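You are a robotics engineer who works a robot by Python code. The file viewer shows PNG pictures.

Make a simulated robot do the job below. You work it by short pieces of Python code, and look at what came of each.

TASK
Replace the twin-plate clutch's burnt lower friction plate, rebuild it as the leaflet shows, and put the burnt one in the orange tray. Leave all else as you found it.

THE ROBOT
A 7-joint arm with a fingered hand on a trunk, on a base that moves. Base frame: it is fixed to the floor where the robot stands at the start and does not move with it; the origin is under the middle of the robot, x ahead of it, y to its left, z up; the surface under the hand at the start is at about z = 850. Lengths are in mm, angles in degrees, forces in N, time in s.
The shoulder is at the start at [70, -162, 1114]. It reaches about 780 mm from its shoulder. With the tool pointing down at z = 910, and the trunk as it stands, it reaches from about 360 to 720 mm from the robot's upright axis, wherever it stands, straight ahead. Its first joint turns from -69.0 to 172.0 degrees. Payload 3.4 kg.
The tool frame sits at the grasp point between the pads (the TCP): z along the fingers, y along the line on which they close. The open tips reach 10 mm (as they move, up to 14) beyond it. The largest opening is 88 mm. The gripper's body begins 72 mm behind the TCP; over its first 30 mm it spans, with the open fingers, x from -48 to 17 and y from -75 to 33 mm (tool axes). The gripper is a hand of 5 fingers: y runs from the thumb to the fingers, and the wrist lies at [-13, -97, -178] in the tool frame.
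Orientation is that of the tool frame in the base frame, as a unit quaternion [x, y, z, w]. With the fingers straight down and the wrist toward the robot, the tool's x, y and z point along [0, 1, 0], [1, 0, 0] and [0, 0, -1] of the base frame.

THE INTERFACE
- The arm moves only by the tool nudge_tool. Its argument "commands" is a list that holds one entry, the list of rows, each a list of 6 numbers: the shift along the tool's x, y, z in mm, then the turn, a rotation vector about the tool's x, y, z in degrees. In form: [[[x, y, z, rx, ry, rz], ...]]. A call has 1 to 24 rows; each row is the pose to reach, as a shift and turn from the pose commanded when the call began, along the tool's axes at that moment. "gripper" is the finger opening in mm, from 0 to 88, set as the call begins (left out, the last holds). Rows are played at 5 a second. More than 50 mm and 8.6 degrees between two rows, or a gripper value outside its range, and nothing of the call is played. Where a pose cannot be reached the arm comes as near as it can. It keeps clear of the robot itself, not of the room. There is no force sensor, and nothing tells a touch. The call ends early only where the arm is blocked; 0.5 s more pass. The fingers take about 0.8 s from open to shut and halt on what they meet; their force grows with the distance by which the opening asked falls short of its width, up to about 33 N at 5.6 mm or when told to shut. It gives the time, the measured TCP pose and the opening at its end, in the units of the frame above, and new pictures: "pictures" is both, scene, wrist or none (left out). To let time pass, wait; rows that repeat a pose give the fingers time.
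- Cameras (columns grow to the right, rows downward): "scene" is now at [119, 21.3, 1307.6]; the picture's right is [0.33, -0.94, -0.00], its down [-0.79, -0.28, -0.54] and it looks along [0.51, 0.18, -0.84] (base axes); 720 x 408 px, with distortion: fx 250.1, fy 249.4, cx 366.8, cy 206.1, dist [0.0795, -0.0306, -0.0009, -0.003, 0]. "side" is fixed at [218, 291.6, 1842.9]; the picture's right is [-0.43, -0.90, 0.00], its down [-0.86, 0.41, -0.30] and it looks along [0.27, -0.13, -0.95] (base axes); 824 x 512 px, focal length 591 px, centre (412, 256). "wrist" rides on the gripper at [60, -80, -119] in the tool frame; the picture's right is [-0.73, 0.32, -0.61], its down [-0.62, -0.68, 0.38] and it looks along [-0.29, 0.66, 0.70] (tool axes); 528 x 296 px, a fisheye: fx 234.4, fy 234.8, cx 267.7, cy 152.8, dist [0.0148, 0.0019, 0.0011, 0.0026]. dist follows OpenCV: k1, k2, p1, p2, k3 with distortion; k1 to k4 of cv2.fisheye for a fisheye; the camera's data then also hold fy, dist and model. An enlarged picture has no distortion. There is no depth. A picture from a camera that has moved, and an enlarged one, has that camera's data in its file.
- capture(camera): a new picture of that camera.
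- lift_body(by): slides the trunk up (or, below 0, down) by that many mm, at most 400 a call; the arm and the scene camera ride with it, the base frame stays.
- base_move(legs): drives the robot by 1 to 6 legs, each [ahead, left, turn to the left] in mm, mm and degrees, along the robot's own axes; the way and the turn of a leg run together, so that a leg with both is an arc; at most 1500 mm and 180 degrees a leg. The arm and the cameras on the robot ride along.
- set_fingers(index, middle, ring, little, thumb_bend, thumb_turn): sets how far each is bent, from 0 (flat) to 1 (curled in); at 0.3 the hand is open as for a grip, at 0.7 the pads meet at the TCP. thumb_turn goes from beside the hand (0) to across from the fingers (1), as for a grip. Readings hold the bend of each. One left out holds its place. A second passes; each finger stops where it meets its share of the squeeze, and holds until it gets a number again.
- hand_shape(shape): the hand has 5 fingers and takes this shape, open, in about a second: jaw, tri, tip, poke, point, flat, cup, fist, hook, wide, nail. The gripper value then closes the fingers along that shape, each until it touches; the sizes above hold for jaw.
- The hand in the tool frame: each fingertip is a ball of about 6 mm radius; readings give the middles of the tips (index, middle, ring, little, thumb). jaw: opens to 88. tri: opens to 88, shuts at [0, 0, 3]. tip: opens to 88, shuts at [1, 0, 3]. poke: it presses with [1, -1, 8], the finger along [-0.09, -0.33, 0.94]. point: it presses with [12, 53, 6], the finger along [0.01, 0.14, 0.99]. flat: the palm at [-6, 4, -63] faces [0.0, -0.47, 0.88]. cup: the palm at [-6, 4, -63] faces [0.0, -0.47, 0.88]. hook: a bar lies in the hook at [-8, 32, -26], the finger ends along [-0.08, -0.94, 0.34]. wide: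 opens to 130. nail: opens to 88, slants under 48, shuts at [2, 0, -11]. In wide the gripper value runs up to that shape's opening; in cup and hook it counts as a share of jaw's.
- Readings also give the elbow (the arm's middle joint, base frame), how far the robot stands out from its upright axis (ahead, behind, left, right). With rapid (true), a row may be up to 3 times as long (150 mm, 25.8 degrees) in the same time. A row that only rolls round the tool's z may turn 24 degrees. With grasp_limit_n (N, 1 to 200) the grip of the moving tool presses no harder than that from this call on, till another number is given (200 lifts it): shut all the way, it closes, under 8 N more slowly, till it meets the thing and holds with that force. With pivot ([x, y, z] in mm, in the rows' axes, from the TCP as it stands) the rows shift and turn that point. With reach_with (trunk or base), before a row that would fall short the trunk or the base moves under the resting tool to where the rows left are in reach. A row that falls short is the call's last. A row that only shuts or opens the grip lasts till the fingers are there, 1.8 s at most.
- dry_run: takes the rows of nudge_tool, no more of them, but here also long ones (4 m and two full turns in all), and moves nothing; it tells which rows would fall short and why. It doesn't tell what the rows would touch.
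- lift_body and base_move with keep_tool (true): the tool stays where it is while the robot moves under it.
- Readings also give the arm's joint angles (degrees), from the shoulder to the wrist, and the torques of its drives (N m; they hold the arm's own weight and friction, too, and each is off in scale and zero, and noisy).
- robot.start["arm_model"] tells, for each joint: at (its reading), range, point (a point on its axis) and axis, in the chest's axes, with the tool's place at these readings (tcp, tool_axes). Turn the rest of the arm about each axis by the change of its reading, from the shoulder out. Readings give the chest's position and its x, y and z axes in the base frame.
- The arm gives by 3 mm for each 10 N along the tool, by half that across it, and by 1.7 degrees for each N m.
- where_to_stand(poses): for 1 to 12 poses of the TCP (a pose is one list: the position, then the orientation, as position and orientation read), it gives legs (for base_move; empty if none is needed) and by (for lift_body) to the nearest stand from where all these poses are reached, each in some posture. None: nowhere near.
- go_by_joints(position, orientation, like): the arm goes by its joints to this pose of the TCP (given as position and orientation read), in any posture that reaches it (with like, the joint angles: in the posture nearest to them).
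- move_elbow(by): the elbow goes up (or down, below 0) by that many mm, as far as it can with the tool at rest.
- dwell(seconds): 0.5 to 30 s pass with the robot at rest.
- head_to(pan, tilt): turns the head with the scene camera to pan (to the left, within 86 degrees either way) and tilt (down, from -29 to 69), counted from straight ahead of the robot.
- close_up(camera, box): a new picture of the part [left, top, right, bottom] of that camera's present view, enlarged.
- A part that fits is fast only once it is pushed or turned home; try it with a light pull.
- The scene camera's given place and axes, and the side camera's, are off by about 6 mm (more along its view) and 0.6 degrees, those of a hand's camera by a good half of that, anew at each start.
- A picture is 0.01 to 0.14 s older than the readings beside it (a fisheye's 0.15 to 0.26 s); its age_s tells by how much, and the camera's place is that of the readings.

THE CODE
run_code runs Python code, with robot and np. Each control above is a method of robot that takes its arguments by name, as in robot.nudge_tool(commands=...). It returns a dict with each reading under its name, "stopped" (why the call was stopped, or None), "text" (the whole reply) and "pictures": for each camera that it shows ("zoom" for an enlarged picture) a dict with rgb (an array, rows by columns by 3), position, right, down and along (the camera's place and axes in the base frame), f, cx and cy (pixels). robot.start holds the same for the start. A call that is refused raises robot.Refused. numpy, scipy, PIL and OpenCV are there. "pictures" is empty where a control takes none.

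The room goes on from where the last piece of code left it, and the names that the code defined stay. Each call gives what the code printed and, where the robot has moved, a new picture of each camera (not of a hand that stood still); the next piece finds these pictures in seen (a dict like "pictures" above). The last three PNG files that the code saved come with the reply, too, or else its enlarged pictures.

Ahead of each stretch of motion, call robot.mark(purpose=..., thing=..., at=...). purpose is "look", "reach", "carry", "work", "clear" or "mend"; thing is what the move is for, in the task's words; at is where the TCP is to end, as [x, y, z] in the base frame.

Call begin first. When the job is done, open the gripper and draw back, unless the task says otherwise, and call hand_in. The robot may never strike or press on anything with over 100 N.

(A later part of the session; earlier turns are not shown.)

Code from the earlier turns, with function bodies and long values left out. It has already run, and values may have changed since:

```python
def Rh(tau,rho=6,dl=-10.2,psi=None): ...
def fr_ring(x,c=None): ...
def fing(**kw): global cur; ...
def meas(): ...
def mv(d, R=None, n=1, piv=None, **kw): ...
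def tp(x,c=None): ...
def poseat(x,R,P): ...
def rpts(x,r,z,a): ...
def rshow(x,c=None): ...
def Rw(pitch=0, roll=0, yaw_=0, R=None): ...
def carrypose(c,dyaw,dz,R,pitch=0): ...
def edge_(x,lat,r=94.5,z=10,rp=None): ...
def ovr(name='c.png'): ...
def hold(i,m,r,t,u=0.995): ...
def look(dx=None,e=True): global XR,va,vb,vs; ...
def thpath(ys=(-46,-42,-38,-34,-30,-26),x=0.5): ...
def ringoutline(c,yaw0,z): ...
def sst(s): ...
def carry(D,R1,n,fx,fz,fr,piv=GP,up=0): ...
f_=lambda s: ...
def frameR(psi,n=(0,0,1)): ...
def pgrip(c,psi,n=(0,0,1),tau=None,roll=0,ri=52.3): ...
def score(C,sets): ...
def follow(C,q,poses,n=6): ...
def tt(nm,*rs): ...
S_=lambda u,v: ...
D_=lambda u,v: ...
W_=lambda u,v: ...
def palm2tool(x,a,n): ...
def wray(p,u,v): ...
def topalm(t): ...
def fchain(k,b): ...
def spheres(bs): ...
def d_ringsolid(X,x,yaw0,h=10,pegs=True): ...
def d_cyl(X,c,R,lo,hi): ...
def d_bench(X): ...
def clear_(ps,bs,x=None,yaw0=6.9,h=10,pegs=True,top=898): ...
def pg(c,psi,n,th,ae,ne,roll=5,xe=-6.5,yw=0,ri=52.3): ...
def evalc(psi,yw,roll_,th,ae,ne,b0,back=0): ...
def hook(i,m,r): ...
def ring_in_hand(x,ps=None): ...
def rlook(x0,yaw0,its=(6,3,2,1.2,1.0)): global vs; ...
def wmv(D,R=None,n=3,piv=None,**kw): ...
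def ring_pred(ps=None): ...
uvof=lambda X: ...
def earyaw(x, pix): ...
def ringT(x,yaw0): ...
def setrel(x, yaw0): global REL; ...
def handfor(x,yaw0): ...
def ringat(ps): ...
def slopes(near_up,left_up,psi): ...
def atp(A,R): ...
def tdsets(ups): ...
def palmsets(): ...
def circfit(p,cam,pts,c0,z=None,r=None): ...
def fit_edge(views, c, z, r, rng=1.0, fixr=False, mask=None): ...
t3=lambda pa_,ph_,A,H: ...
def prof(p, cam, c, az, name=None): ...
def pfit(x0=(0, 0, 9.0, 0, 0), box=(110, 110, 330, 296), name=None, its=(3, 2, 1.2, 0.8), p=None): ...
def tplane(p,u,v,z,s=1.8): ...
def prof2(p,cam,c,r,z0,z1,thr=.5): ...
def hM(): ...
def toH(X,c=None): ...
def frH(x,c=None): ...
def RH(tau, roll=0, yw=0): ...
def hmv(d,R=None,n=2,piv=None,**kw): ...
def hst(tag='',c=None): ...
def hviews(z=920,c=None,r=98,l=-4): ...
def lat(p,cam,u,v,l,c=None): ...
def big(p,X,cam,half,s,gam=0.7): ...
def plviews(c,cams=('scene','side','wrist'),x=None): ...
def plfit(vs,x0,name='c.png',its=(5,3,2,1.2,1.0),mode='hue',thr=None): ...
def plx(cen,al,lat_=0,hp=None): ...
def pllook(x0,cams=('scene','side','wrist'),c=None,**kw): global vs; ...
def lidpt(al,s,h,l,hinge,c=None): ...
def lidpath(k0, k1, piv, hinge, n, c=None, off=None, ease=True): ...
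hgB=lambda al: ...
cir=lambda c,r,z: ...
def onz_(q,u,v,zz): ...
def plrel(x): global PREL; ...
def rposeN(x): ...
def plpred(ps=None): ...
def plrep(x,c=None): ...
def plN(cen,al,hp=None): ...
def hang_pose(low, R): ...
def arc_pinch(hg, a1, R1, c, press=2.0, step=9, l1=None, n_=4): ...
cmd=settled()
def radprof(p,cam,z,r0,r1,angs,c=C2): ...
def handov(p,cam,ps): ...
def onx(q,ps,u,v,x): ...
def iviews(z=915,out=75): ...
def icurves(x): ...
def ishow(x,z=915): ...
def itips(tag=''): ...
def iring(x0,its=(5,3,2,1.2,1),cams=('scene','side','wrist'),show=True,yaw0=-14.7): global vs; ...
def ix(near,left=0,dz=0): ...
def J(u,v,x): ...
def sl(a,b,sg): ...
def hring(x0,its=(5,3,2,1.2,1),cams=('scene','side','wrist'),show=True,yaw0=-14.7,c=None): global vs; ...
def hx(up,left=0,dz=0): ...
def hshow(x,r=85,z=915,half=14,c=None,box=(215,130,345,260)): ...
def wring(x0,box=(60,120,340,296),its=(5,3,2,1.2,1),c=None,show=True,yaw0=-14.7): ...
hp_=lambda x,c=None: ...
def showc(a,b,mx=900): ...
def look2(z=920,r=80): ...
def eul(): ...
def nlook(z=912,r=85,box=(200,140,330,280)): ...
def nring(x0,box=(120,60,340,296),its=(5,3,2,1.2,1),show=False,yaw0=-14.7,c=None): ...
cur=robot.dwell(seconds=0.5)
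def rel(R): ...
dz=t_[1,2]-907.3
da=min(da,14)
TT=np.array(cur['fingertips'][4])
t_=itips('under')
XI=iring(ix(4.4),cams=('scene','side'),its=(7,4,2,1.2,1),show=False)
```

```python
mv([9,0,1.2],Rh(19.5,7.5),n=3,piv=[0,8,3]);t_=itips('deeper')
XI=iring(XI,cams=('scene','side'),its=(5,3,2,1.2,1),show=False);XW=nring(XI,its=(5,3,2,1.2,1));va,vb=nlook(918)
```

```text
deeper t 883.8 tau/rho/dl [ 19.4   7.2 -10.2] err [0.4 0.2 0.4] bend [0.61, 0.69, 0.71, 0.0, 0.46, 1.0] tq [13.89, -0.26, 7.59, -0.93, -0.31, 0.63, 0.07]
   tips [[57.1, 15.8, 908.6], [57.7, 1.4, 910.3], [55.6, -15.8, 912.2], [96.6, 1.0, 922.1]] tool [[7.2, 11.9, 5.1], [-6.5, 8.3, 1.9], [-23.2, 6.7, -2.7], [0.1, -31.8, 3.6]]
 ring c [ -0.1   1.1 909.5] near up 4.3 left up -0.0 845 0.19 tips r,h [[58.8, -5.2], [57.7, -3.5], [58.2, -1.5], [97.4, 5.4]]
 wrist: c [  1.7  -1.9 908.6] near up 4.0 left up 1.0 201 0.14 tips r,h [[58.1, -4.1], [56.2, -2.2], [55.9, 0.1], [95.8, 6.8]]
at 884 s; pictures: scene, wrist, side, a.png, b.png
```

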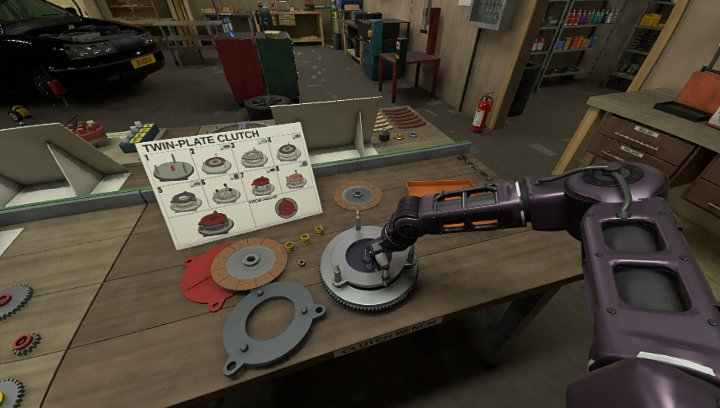

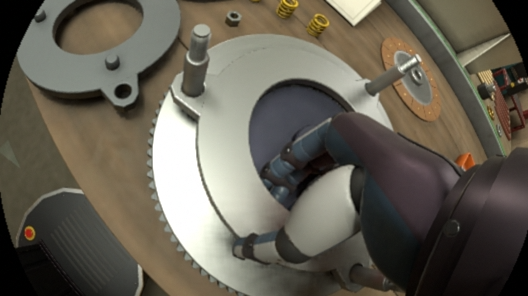

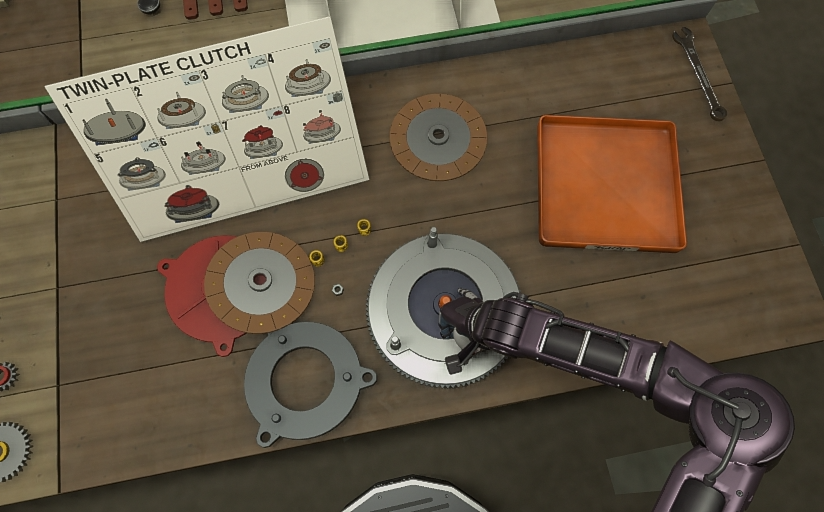

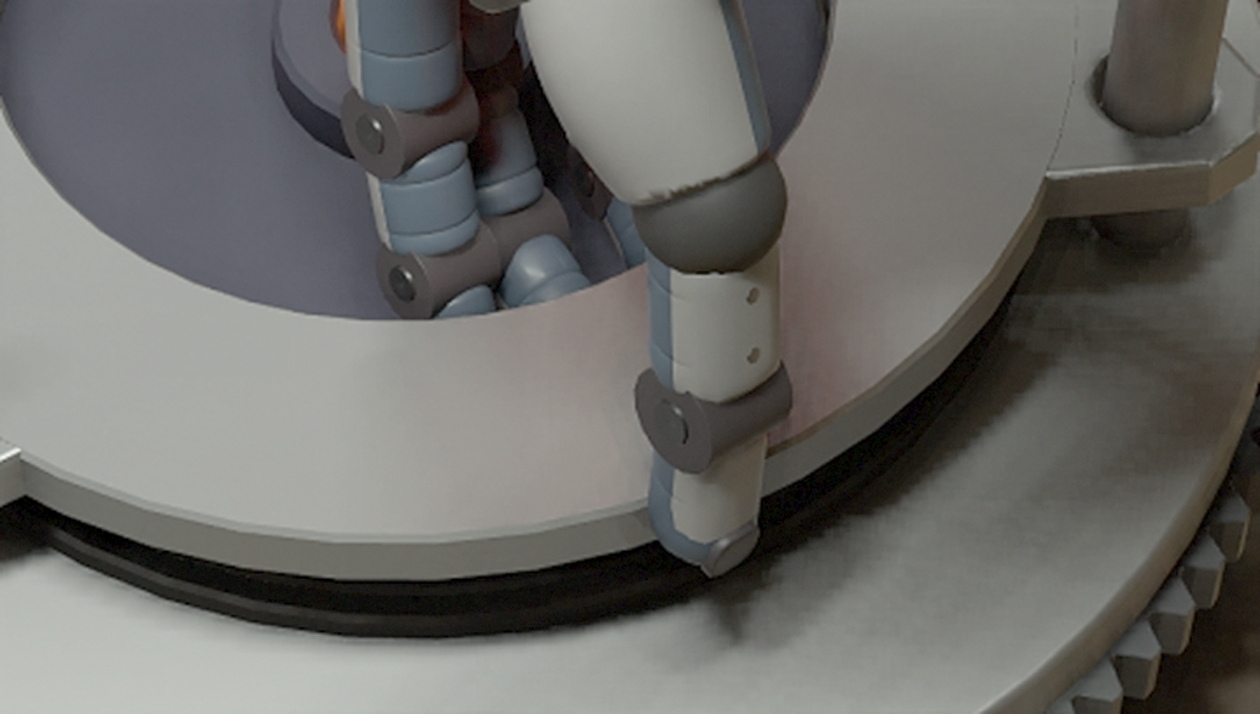

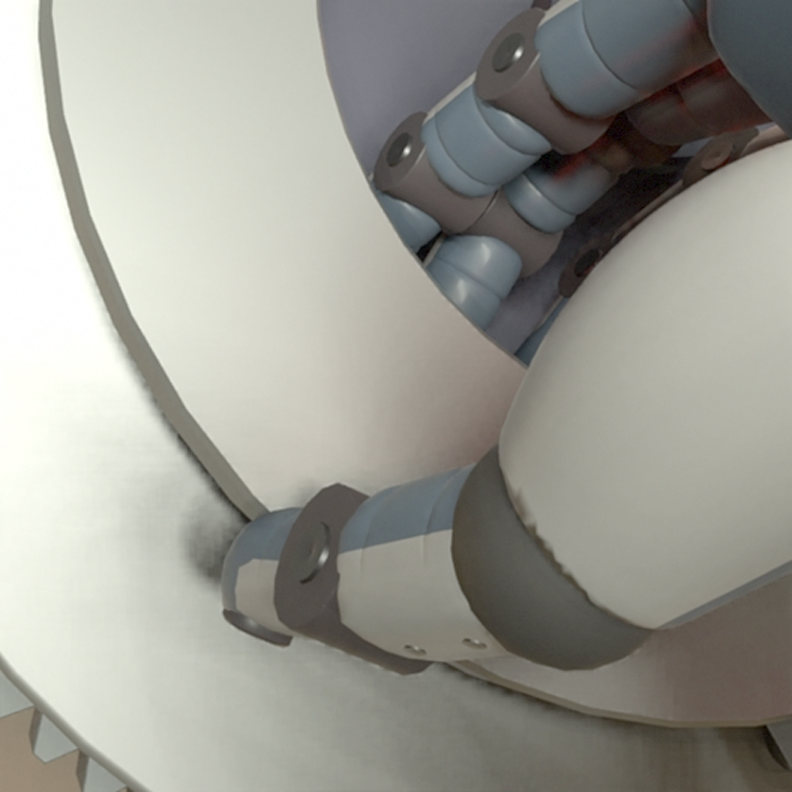

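```python
mv([7,0,1.0],n=2);t_=itips('pull')
fing(thumb_bend=0.0,thumb_turn=1.0)
t_=itips('thumb open')
XI=iring(XI,cams=('scene','side'),its=(7,5,3,2,1.2,1),show=False);XW=nring(XI,its=(5,3,2,1.2,1));va,vb=nlook(918)
for b in(.7,.745,.78,.8,.82,.85): print(b,[palm2tool(*fchain(k,b)[3]).round(1).tolist() for k in'imr'],[palm2tool(*fchain(k,b)[2]).round(1).tolist() for k in'imr'])
```

```text
pull t 884.4 tau/rho/dl [ 19.3   7.2 -10.3] err [-3.9  0.4  1. ] bend [0.59, 0.67, 0.7, 0.0, 0.54, 1.0] tq [11.9, -0.36, 5.93, 1.73, 0.89, -0.19, 0.11]
   tips [[58.4, 16.9, 908.7], [59.2, 1.6, 909.7], [55.6, -15.1, 913.6], [96.6, 1.4, 922.9]] tool [[7.5, 13.9, 6.1], [-7.1, 10.1, 3.6], [-23.2, 9.3, -3.4], [-0.2, -28.9, 3.5]]
885.5 bend [0.57, 0.62, 0.7, 0.0, 0.0, 0.95] tips [[7.5, 17.1, 6.4], [-6.1, 14.6, 5.2], [-23.3, 8.6, -1.9], [2.9, -67.8, -7.8]] None
thumb open t 885.5 tau/rho/dl [ 19.2   7.3 -10.1] err [-3.2 -0.3  4.3] bend [0.57, 0.62, 0.7, 0.0, 0.0, 0.95] tq [8.98, -1.08, 4.29, 1.67, 0.77, -0.25, -0.02]
   tips [[56.0, 16.7, 910.8], [56.3, 2.9, 910.3], [57.5, -15.9, 915.8], [130.4, -4.3, 949.0]] tool [[7.5, 17.1, 6.4], [-6.1, 14.6, 5.2], [-23.3, 8.6, -1.9], [2.9, -67.8, -7.8]]
 ring c [  0.4   0.8 901.8] near up 0.2 left up -0.1 817 0.15 tips r,h [[57.9, 8.8], [56.0, 8.3], [59.5, 13.7], [130.3, 46.7]]
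 wrist: c [  0.1  -0.7 900.4] near up -0.7 left up 1.8 228 0.15 tips r,h [[57.3, 11.0], [54.9, 11.0], [57.8, 17.0], [128.4, 50.8]]
0.7 [[4.0, 6.7, 2.2], [-6.5, 7.7, 1.9], [-19.7, 1.1, -1.3]] [[5.8, 17.7, -5.8], [-6.6, 19.2, -5.3], [-21.0, 13.1, -7.8]]
0.745 [[4.0, -1.3, -3.8], [-6.5, 0.1, -4.4], [-19.7, -6.1, -8.0]] [[5.8, 11.5, -8.4], [-6.6, 13.2, -8.1], [-21.0, 7.2, -10.8]]
0.78 [[4.0, -6.3, -9.3], [-6.5, -4.6, -10.2], [-19.7, -10.5, -13.8]] [[5.8, 7.1, -11.1], [-6.6, 9.0, -10.9], [-21.0, 3.1, -13.7]]
0.8 [[4.0, -8.8, -12.7], [-6.5, -6.8, -13.7], [-19.7, -12.5, -17.4]] [[5.8, 4.8, -12.8], [-6.6, 6.8, -12.7], [-21.0, 1.0, -15.6]]
0.82 [[4.0, -10.8, -16.2], [-6.5, -8.6, -17.3], [-19.7, -14.1, -21.0]] [[5.8, 2.7, -14.6], [-6.6, 4.7, -14.6], [-21.0, -1.0, -17.6]]
0.85 [[4.0, -13.1, -21.7], [-6.5, -10.6, -22.8], [-19.7, -15.8, -26.6]] [[5.8, -0.2, -17.6], [-6.6, 2.0, -17.7], [-21.0, -3.5, -20.7]]
at 886 s; pictures: scene, wrist, side, a.png, b.png
```

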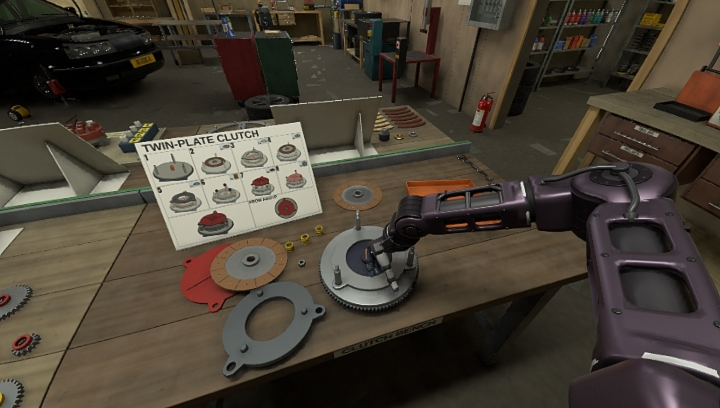

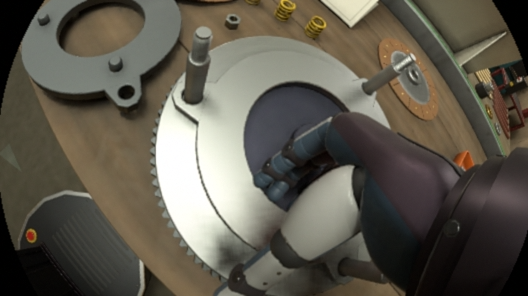

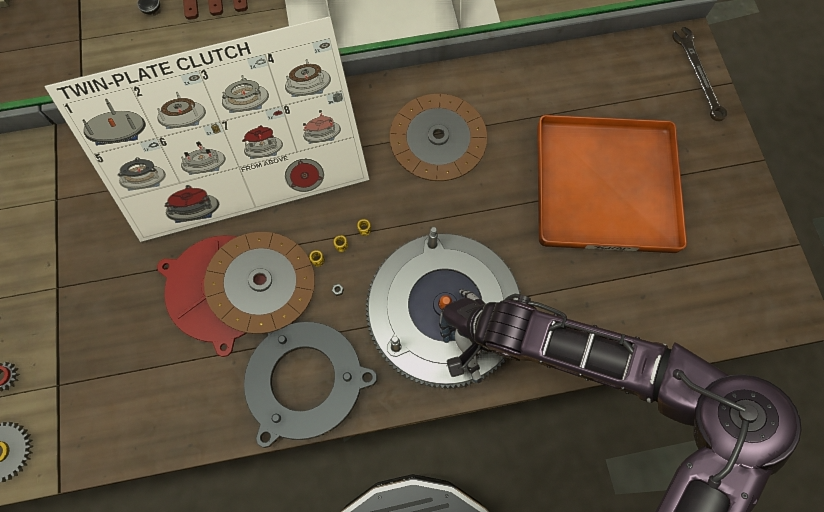

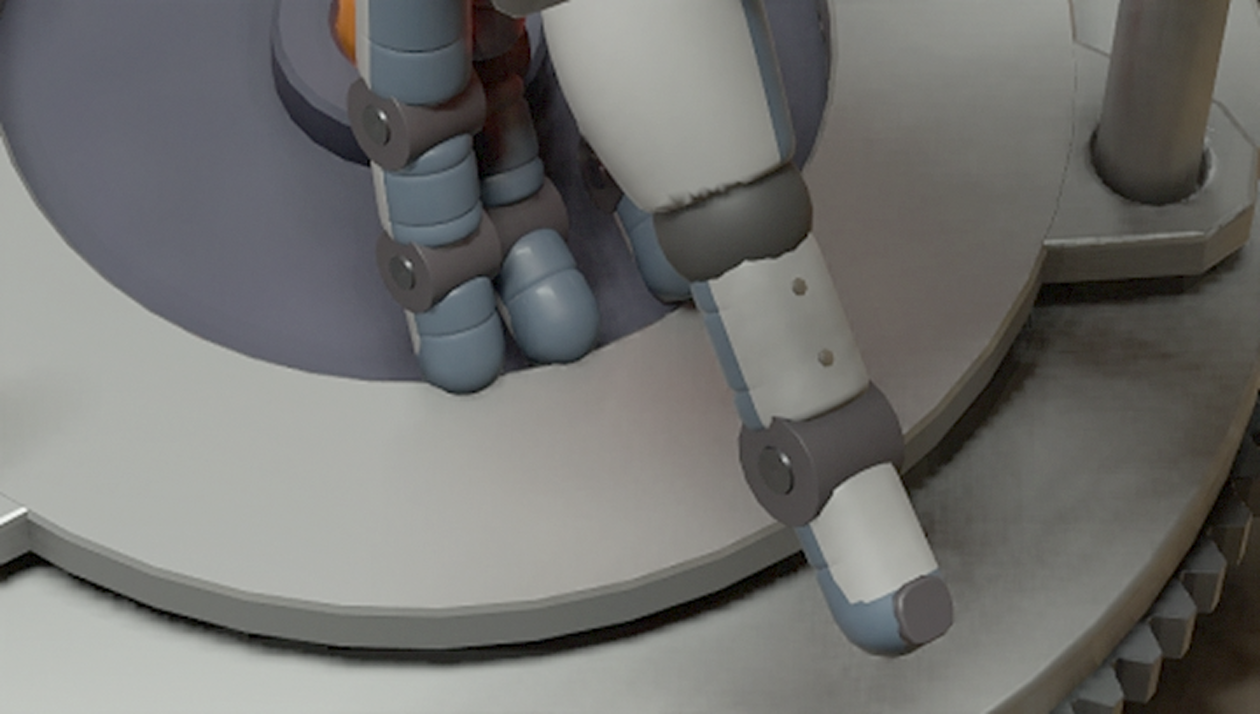

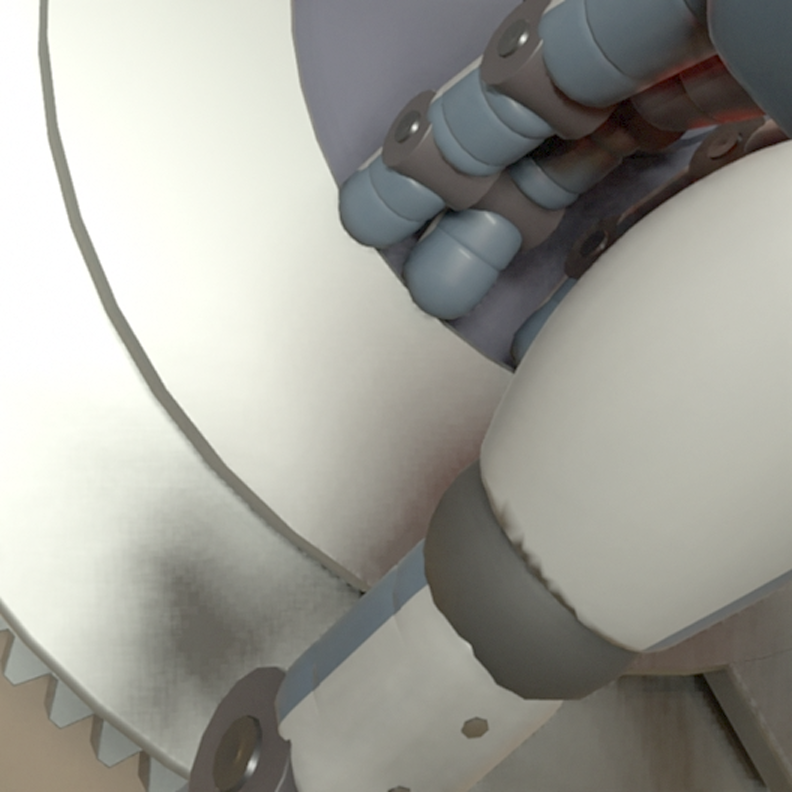

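```python
robot.mark(purpose='mend',thing='intermediate ring: pinch its near side again',at=[float(x) for x in fr_ring([69,0,911])])
mv([-9,0,5],Rh(8,6),n=3,piv=[-7,14,5])
fing(index=0.575,middle=0.615,ring=0.62,little=0.0,thumb_bend=0.43,thumb_turn=1.0)
t_=itips('open');F_=np.array(cur['fingertips']);MT=F_[1].copy()
print(rel(Rh(-4,5)),rel(Rh(-4,8)))
mv([50.5-t_[1,0],-t_[1,1],911.5-t_[1,2]],Rh(-4.0,6.0),n=4,piv=MT);t_=itips('near')
XI=iring(ix(0),cams=('scene','side'),its=(5,3,2,1.2,1),show=False);va,vb=nlook()
```

```text
887.6 bend [0.56, 0.61, 0.62, 0.0, 0.44, 0.99] tips [[4.7, 21.4, 3.9], [-8.9, 15.7, 4.3], [-22.5, 14.9, 0.2], [-0.6, -35.9, 2.6]] None
open t 887.6 tau/rho/dl [  7.9   6.  -10.4] err [ 0.4 -0.1  2. ] bend [0.56, 0.61, 0.62, 0.0, 0.44, 0.99] tq [9.85, -1.35, 5.5, 0.31, -0.12, 0.28, -0.02]
   tips [[45.8, 14.8, 914.9], [49.2, 0.5, 913.4], [47.2, -13.4, 915.9], [100.8, -0.8, 922.2]] tool [[4.7, 21.4, 3.9], [-8.9, 15.7, 4.3], [-22.5, 14.9, 0.2], [-0.6, -35.9, 2.6]]
[[-3.1, 14.3, 1.9], [-1.4, -13.8, 3.0], [52.2, -1.1, -2.0]] [[-3.0, 14.2, 2.6], [-1.5, -14.0, 2.3], [52.2, -1.2, -2.1]]
near t 889.2 tau/rho/dl [ -4.    5.9 -10.4] err [ 0.6 -1.1  1.9] bend [0.57, 0.61, 0.62, 0.0, 0.45, 0.99] tq [9.39, 0.37, 5.37, 0.51, -0.19, 0.28, -0.07]
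   tips [[49.7, 12.9, 912.9], [50.8, -1.0, 911.3], [49.3, -14.9, 914.1], [103.0, -2.3, 909.2]] tool [[4.7, 19.4, 4.3], [-8.9, 15.7, 4.3], [-22.5, 14.9, 0.2], [-0.6, -35.9, 2.6]]
 ring c [  0.6   0.8 902.3] near up 0.4 left up -0.3 760 0.11 tips r,h [[50.6, 10.3], [50.3, 8.7], [51.3, 11.5], [102.5, 6.3]]
at 889 s; pictures: scene, wrist, side, a.png, b.png
```

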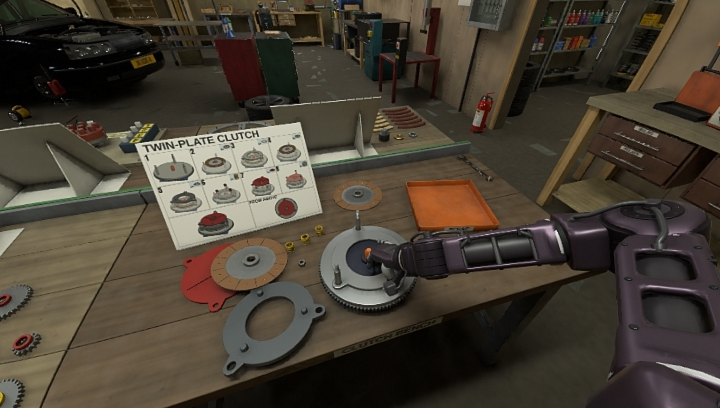

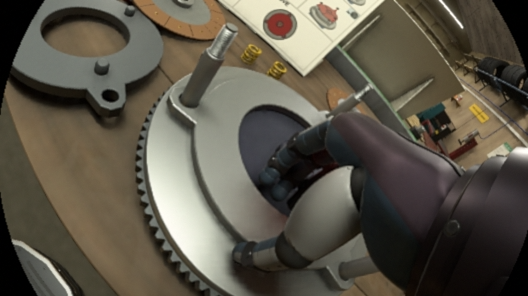

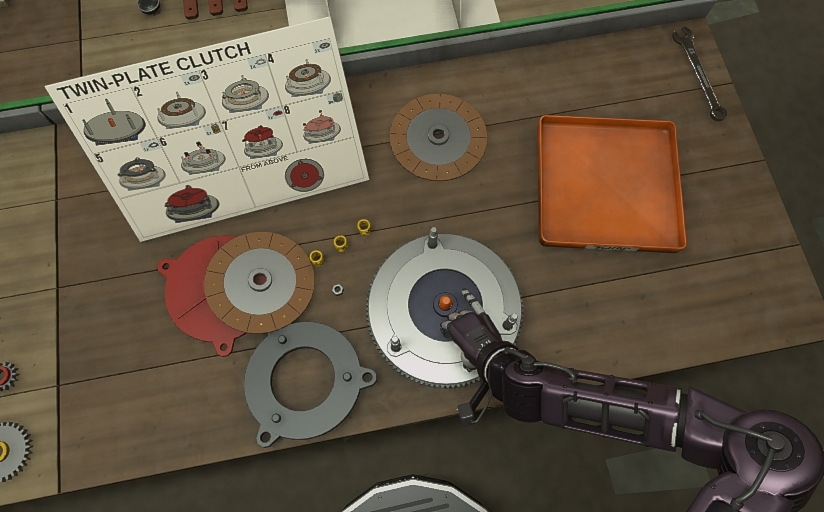

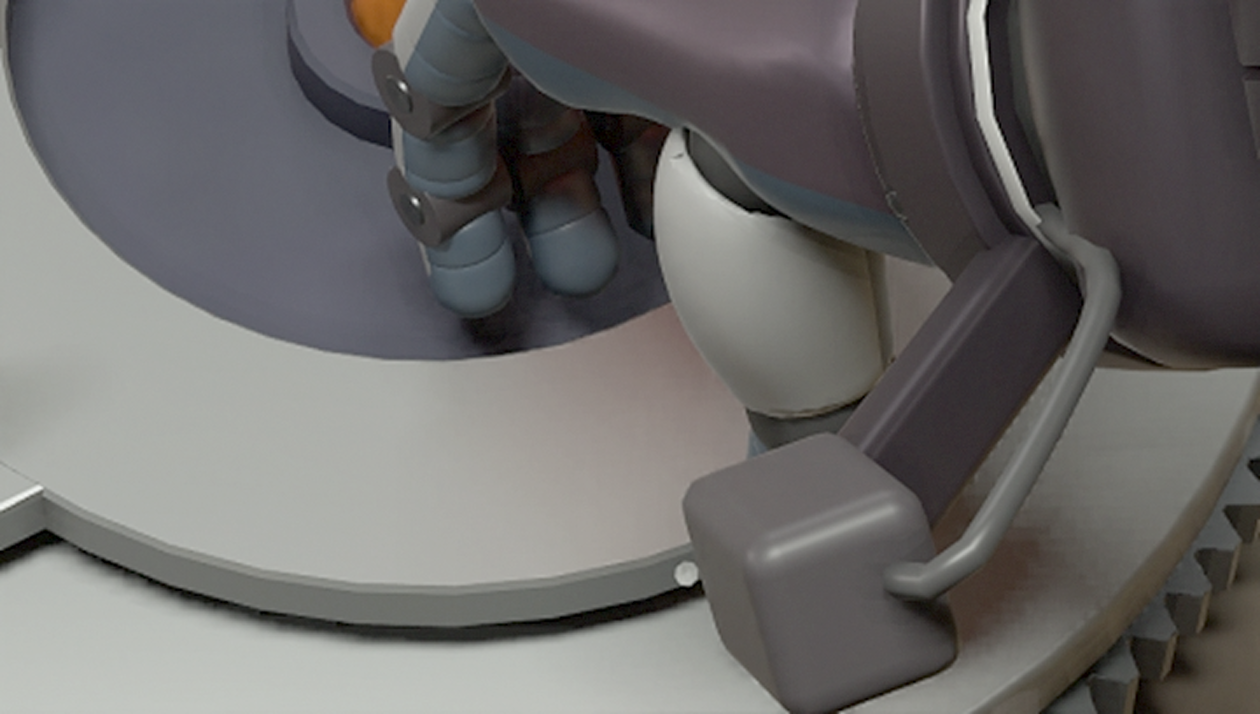

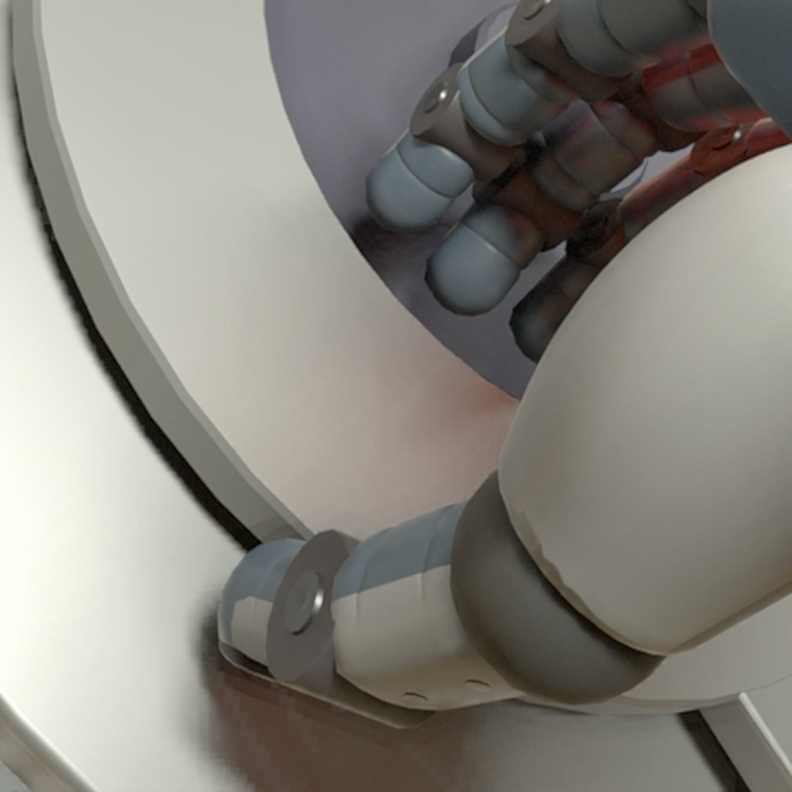

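```python
mv([(51.5-t_[1,0])*.7,-t_[1,1]*.5,905.6-t_[1,2]],Rh(-5.0,6.0),n=2,piv=MT);t_=itips('down')
assert t_[1,2]<908.5 and t_[4,2]<906.5
mv([4,0,-0.5],n=2)
fing(thumb_bend=0.95,thumb_turn=1.0)
mv([6,0,-1],Rh(-4.5,5.0),n=2,piv=MT);t_=itips('pinch')
robot.mark(purpose='work',thing='intermediate ring: raise its near side and get the fingers under its inner edge',at=[float(x) for x in cmd[0]+[0,0,16]])
ez=(meas()[0]-cmd[0])[2]
mv([-1,0,ez+1.3],Rh(-4.5+2.4,5.0),n=4,piv=tp([-91,0,903.5]));t_=itips('half')
XI=iring(ix(2.2),cams=('scene','side'),its=(7,4,2,1.2,1),show=False);XW=nring(XI,its=(5,3,2,1.2,1));va,vb=nlook()
```

```text
down t 889.8 tau/rho/dl [ -4.9   6.2 -10.3] err [0.7 0.2 2.5] bend [0.57, 0.61, 0.62, 0.0, 0.45, 0.99] tq [8.34, 0.71, 5.59, 0.38, -0.28, 0.29, 0.02]
   tips [[50.3, 14.8, 907.8], [51.4, 0.8, 906.1], [49.9, -13.1, 908.9], [103.5, -0.5, 903.2]] tool [[4.7, 19.4, 4.3], [-8.9, 15.7, 4.3], [-22.5, 14.9, 0.2], [-0.6, -35.9, 2.6]]
891.7 bend [0.55, 0.59, 0.61, 0.0, 0.57, 1.0] tips [[4.3, 21.8, 2.7], [-10.2, 18.0, 3.4], [-22.6, 17.0, 0.5], [-1.2, -22.2, 2.4]] None
pinch t 892.6 tau/rho/dl [ -4.6   5.  -10.3] err [-1.2  0.1  2.7] bend [0.54, 0.58, 0.58, 0.0, 0.57, 1.0] tq [6.95, 0.09, 4.4, 1.49, 0.12, 0.25, 0.06]
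   tips [[53.7, 15.7, 907.7], [55.9, 0.4, 906.1], [53.9, -13.0, 907.3], [96.0, 3.3, 904.5]] tool [[5.0, 24.3, 3.4], [-9.7, 19.2, 3.5], [-23.1, 18.9, 1.2], [0.5, -19.7, 2.1]]
half t 893.9 tau/rho/dl [ -2.1   4.8 -10.3] err [ 0.2  0.  -2.2] bend [0.54, 0.58, 0.58, 0.0, 0.57, 1.0] tq [11.88, -0.68, 7.53, 0.96, -0.61, 0.64, -0.01]
   tips [[54.4, 15.8, 913.5], [56.1, 0.6, 910.7], [56.0, -12.8, 912.6], [98.0, 2.7, 910.6]] tool [[5.3, 23.8, 2.7], [-9.5, 19.3, 4.1], [-22.5, 17.1, 1.1], [0.1, -21.5, 2.9]]
 ring c [ -0.1   1.2 905.2] near up 2.2 left up -0.4 764 0.16 tips r,h [[56.8, 6.3], [56.4, 3.4], [58.1, 5.2], [98.3, 1.6]]
 wrist: c [  4.6  -0.3 907.9] near up 3.5 left up -0.5 256 0.16 tips r,h [[52.0, 3.1], [51.0, 0.1], [52.5, 1.9], [92.8, -2.6]]
at 894 s; pictures: scene, wrist, side, a.png, b.png
```

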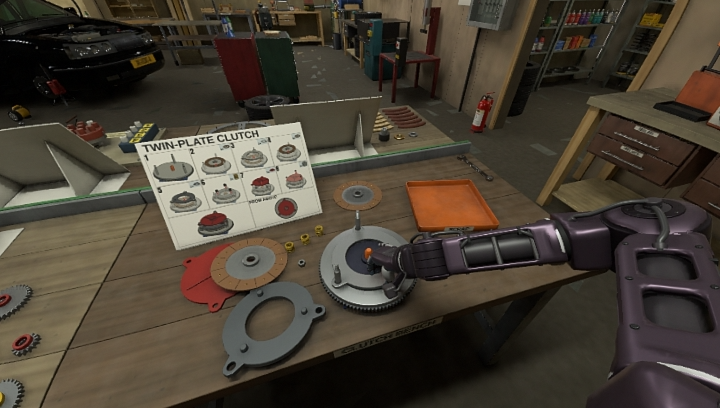

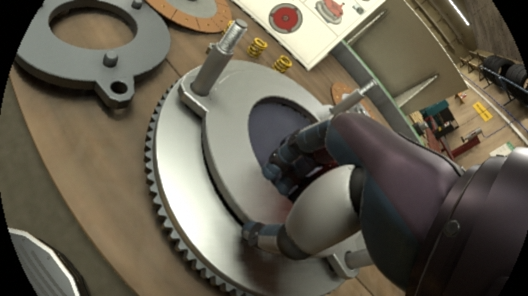

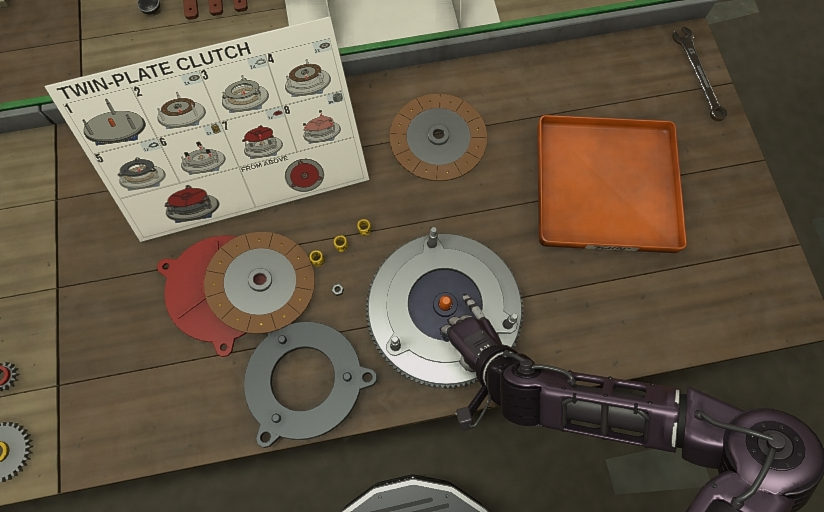

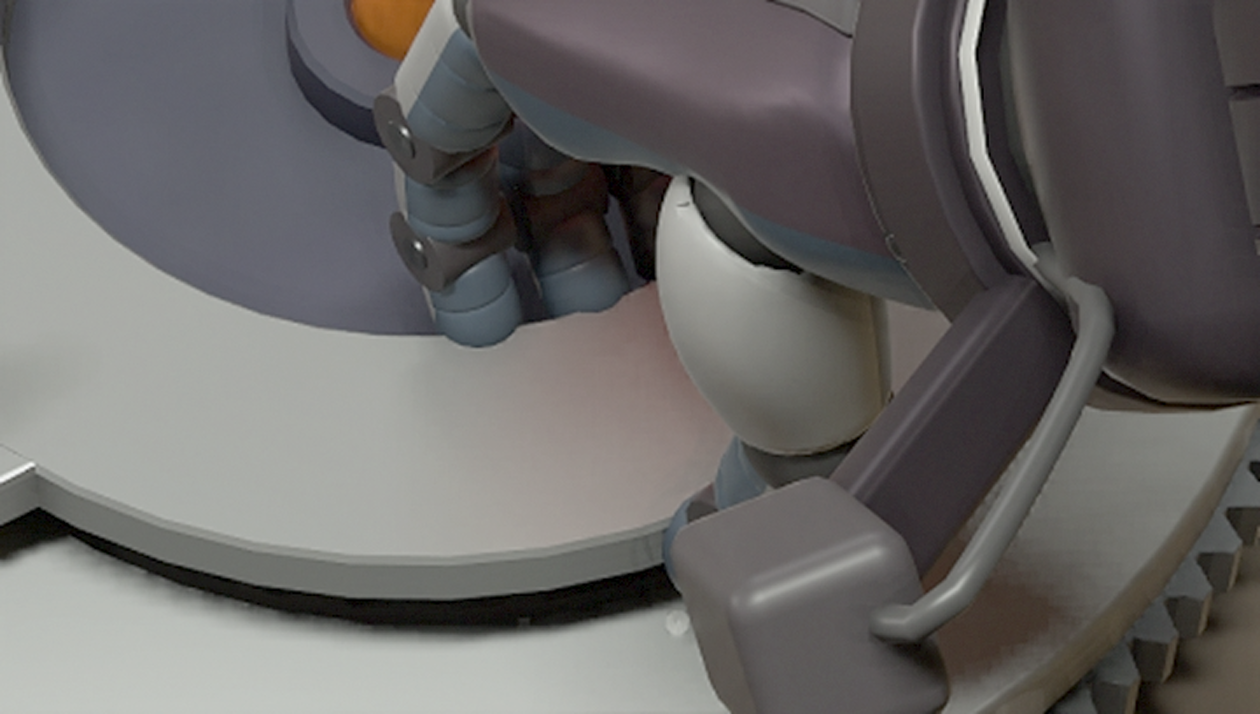

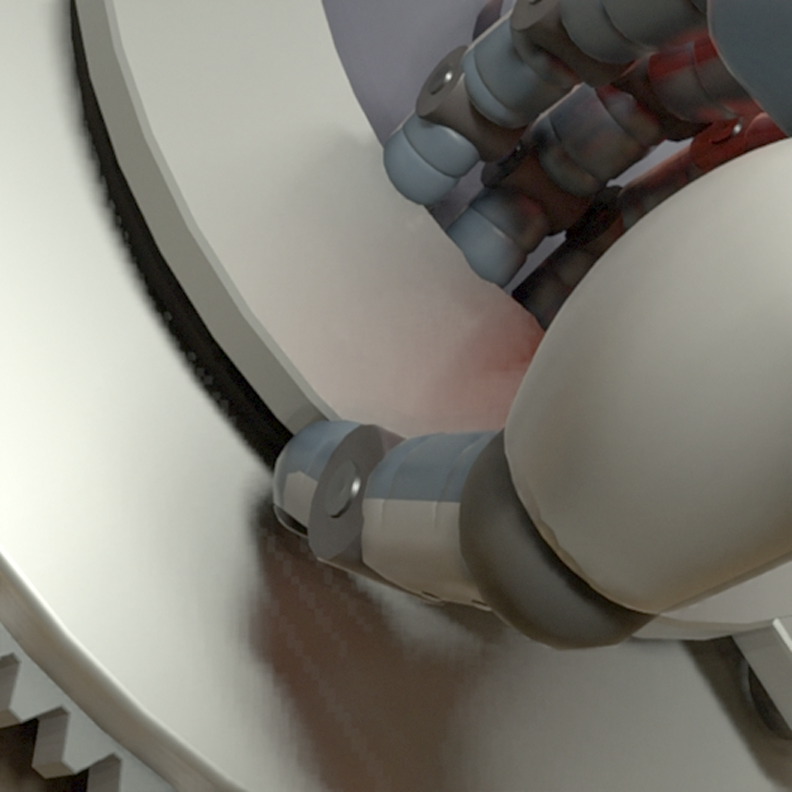

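```python
mv([0,0,0.2],Rh(-2.1+2.55,5.0),n=3,piv=tp([-91,0,903.5]));t_=itips('up')
XI=iring(ix(4.8),cams=('scene','side'),its=(7,4,2,1.2,1),show=False)
assert cur['bend'][4]<0.7
mv([-21,0,-0.5],n=4);t_=itips('thumb holds')
assert cur['bend'][4]<0.7
TT=np.array(cur['fingertips'][4])
mv([-1.5,0,-0.5],Rh(17.5,11.0),n=5,piv=TT);t_=itips('pitched')
XI=iring(XI,cams=('scene','side'),its=(7,4,2,1.2,1),show=False);XW=nring(XI,its=(5,3,2,1.2,1));va,vb=nlook(918)
```

```text
up t 894.9 tau/rho/dl [  0.5   5.2 -10.1] err [ 0.2 -0.2  0.6] bend [0.54, 0.58, 0.58, 0.0, 0.58, 1.0] tq [10.87, -1.9, 7.51, 1.01, -0.33, 0.79, -0.02]
   tips [[53.7, 15.5, 923.0], [55.6, 0.3, 920.3], [54.3, -13.2, 920.6], [97.4, 2.5, 922.0]] tool [[5.3, 23.8, 2.7], [-9.5, 19.3, 4.1], [-23.0, 18.2, 2.5], [0.1, -21.5, 2.9]]
 ring c [  0.4   1.3 911.2] near up 5.1 left up 0.1 790 0.2 tips r,h [[56.0, 7.1], [55.8, 4.2], [56.4, 4.7], [97.6, 2.2]]
thumb holds t 896.1 tau/rho/dl [  0.9   5.3 -10.1] err [11.5  1.3  0.5] bend [0.64, 0.68, 0.69, 0.0, 0.55, 1.0] tq [17.39, -2.49, 12.98, -5.78, -3.16, 0.93, 0.1]
   tips [[53.5, 14.7, 922.6], [54.7, -0.4, 922.0], [53.1, -13.3, 923.3], [96.8, 2.4, 921.6]] tool [[4.7, 14.1, 2.3], [-10.0, 10.2, 1.5], [-22.8, 9.6, -1.0], [0.0, -30.7, 2.8]]
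pitched t 897.5 tau/rho/dl [ 17.6  11.  -10.2] err [11.3  2.4  0.8] bend [0.65, 0.7, 0.7, 0.0, 0.54, 1.0] tq [17.55, -2.76, 11.72, -7.75, -2.52, 3.07, 0.01]
   tips [[52.9, 15.5, 910.9], [55.5, 1.5, 910.1], [54.2, -11.5, 909.5], [96.7, 2.6, 921.0]] tool [[4.7, 14.1, 2.3], [-8.8, 9.4, 1.1], [-21.6, 8.6, -1.2], [-0.6, -32.3, 3.3]]
 ring c [  0.1   0.9 910.4] near up 4.7 left up -0.3 817 0.19 tips r,h [[54.7, -3.7], [55.2, -4.8], [55.2, -5.4], [97.1, 2.7]]
 wrist: c [  1.3  -0.1 909.2] near up 5.3 left up -0.3 203 0.15 tips r,h [[54.1, -2.9], [54.3, -4.0], [54.0, -4.6], [96.2, 3.1]]
at 898 s; pictures: scene, wrist, side, a.png, b.png
```

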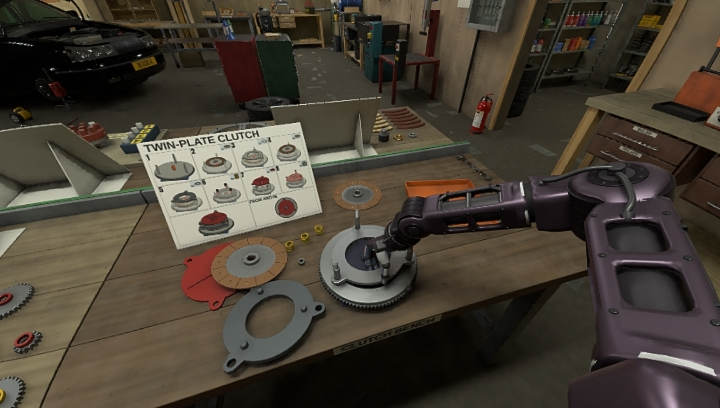

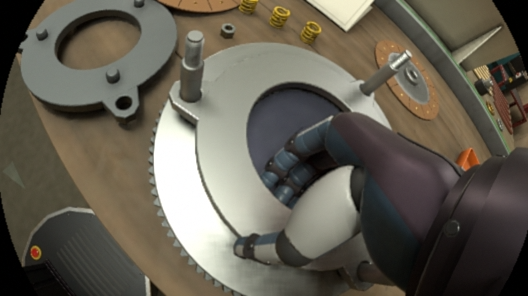

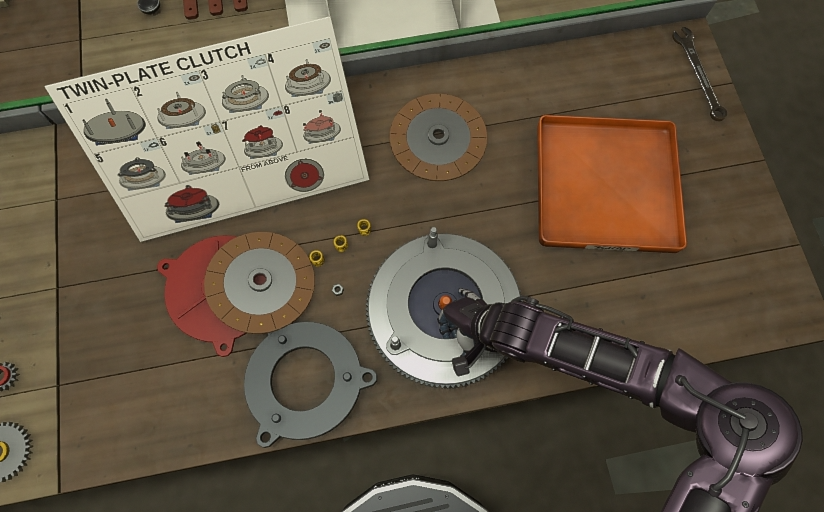

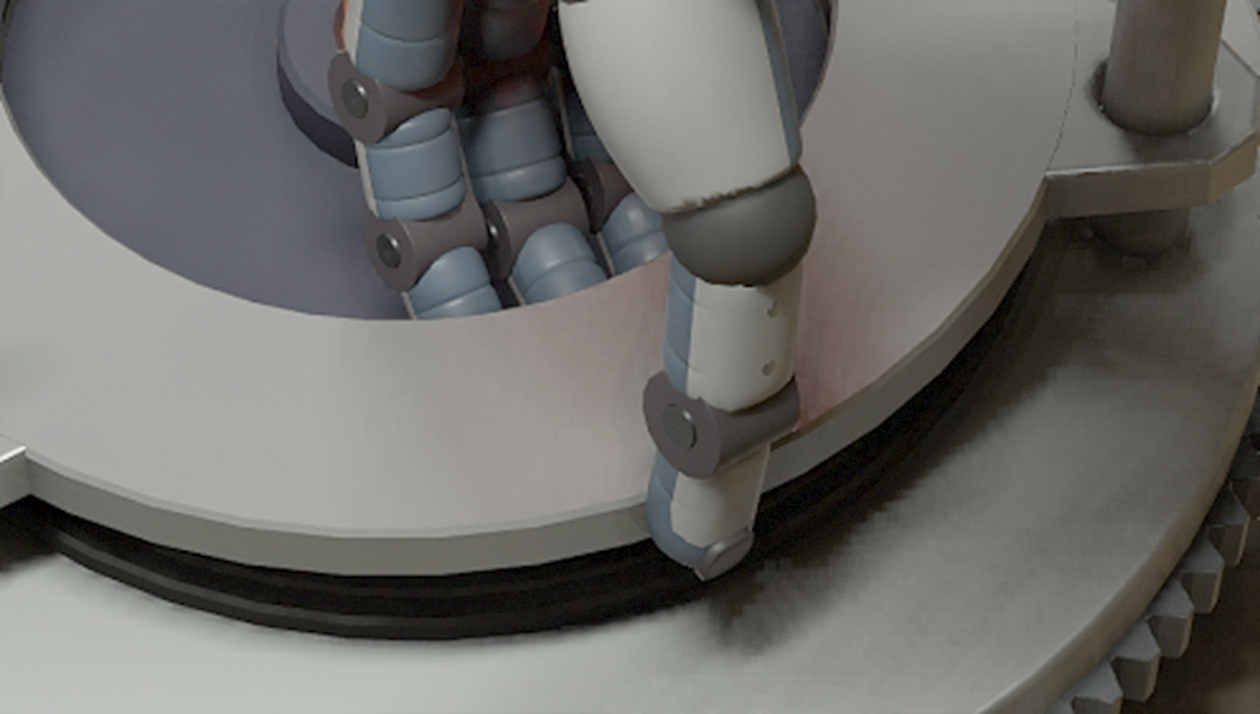

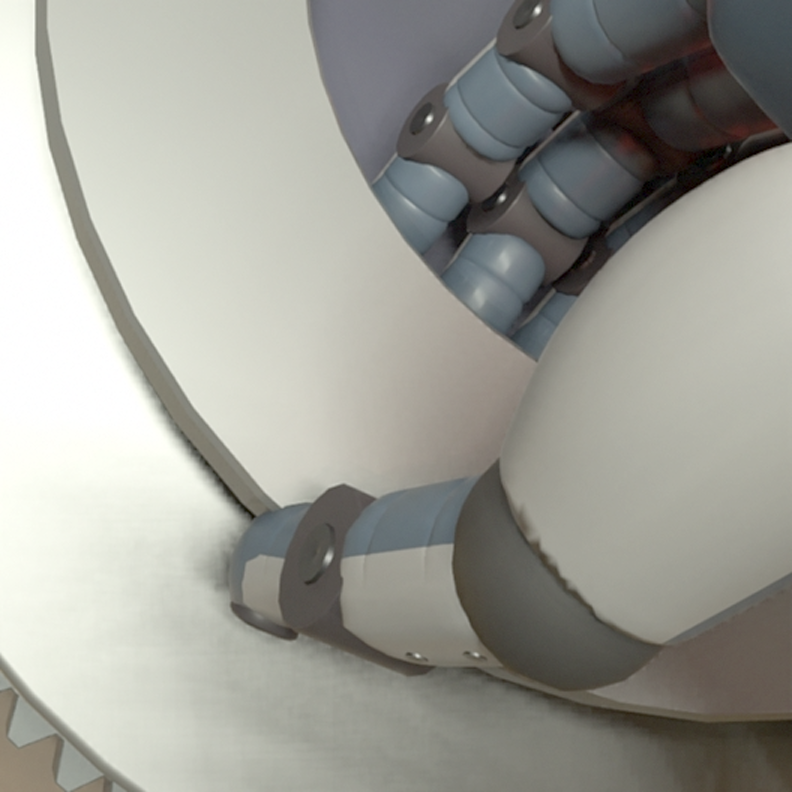

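```python
TT=np.array(cur['fingertips'][4])
mv([-0.5,0,0.5],Rh(19.5,10.5),n=1,piv=TT)
fing(index=0.695,middle=0.725,ring=0.725,thumb_turn=1.0);t_=itips('curl1')
TT=np.array(cur['fingertips'][4]);zf=t_[:3,2].mean();da=float(np.clip(np.degrees((zf-909.6)/38),0,6));print(da)
mv([0,0,0],Rh(19.5+da,10.5),n=2,piv=TT);t_=itips('pitch1')
XI=iring(XI,cams=('scene','side'),its=(5,3,2,1.2,1),show=False);XW=nring(XI,its=(5,3,2,1.2,1));va,vb=nlook(918)
```

```text
899.2 bend [0.67, 0.72, 0.72, 0.0, 0.48, 0.98] tips [[4.7, 6.7, 4.3], [-9.9, 2.2, 1.2], [-22.7, 2.5, -1.6], [2.6, -36.2, 2.4]] None
curl1 t 899.2 tau/rho/dl [ 19.6  10.5 -10.6] err [7.8 1.8 0.1] bend [0.67, 0.72, 0.72, 0.0, 0.48, 0.98] tq [16.91, -2.0, 10.95, -4.93, -1.24, 2.41, 0.14]
   tips [[57.0, 14.1, 909.5], [58.6, -1.4, 910.3], [55.9, -14.2, 909.9], [96.4, 4.0, 923.6]] tool [[4.7, 6.7, 4.3], [-9.9, 2.2, 1.2], [-22.7, 2.5, -1.6], [2.6, -36.2, 2.4]]
0.4654368131914033
pitch1 t 899.8 tau/rho/dl [ 20.1  10.4 -10.4] err [ 7.7  1.1 -0.2] bend [0.67, 0.72, 0.72, 0.0, 0.48, 0.98] tq [17.8, -0.68, 10.44, -4.2, -1.17, 1.92, 0.09]
   tips [[57.7, 12.7, 909.1], [58.1, -3.0, 910.4], [56.2, -13.9, 911.2], [96.3, 3.4, 923.3]] tool [[4.1, 5.9, 4.2], [-10.7, 2.3, 0.3], [-21.3, 1.9, -3.1], [2.6, -36.2, 2.4]]
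 ring c [  0.1   1.  910.3] near up 4.7 left up -0.3 854 0.18 tips r,h [[58.5, -5.9], [58.0, -4.7], [57.9, -3.7], [96.9, 5.2]]
 wrist: c [  0.2  -1.4 908.8] near up 4.9 left up 0.0 198 0.14 tips r,h [[58.6, -4.4], [57.6, -3.1], [57.3, -2.1], [96.8, 6.5]]
at 900 s; pictures: scene, wrist, side, a.png, b.png
```

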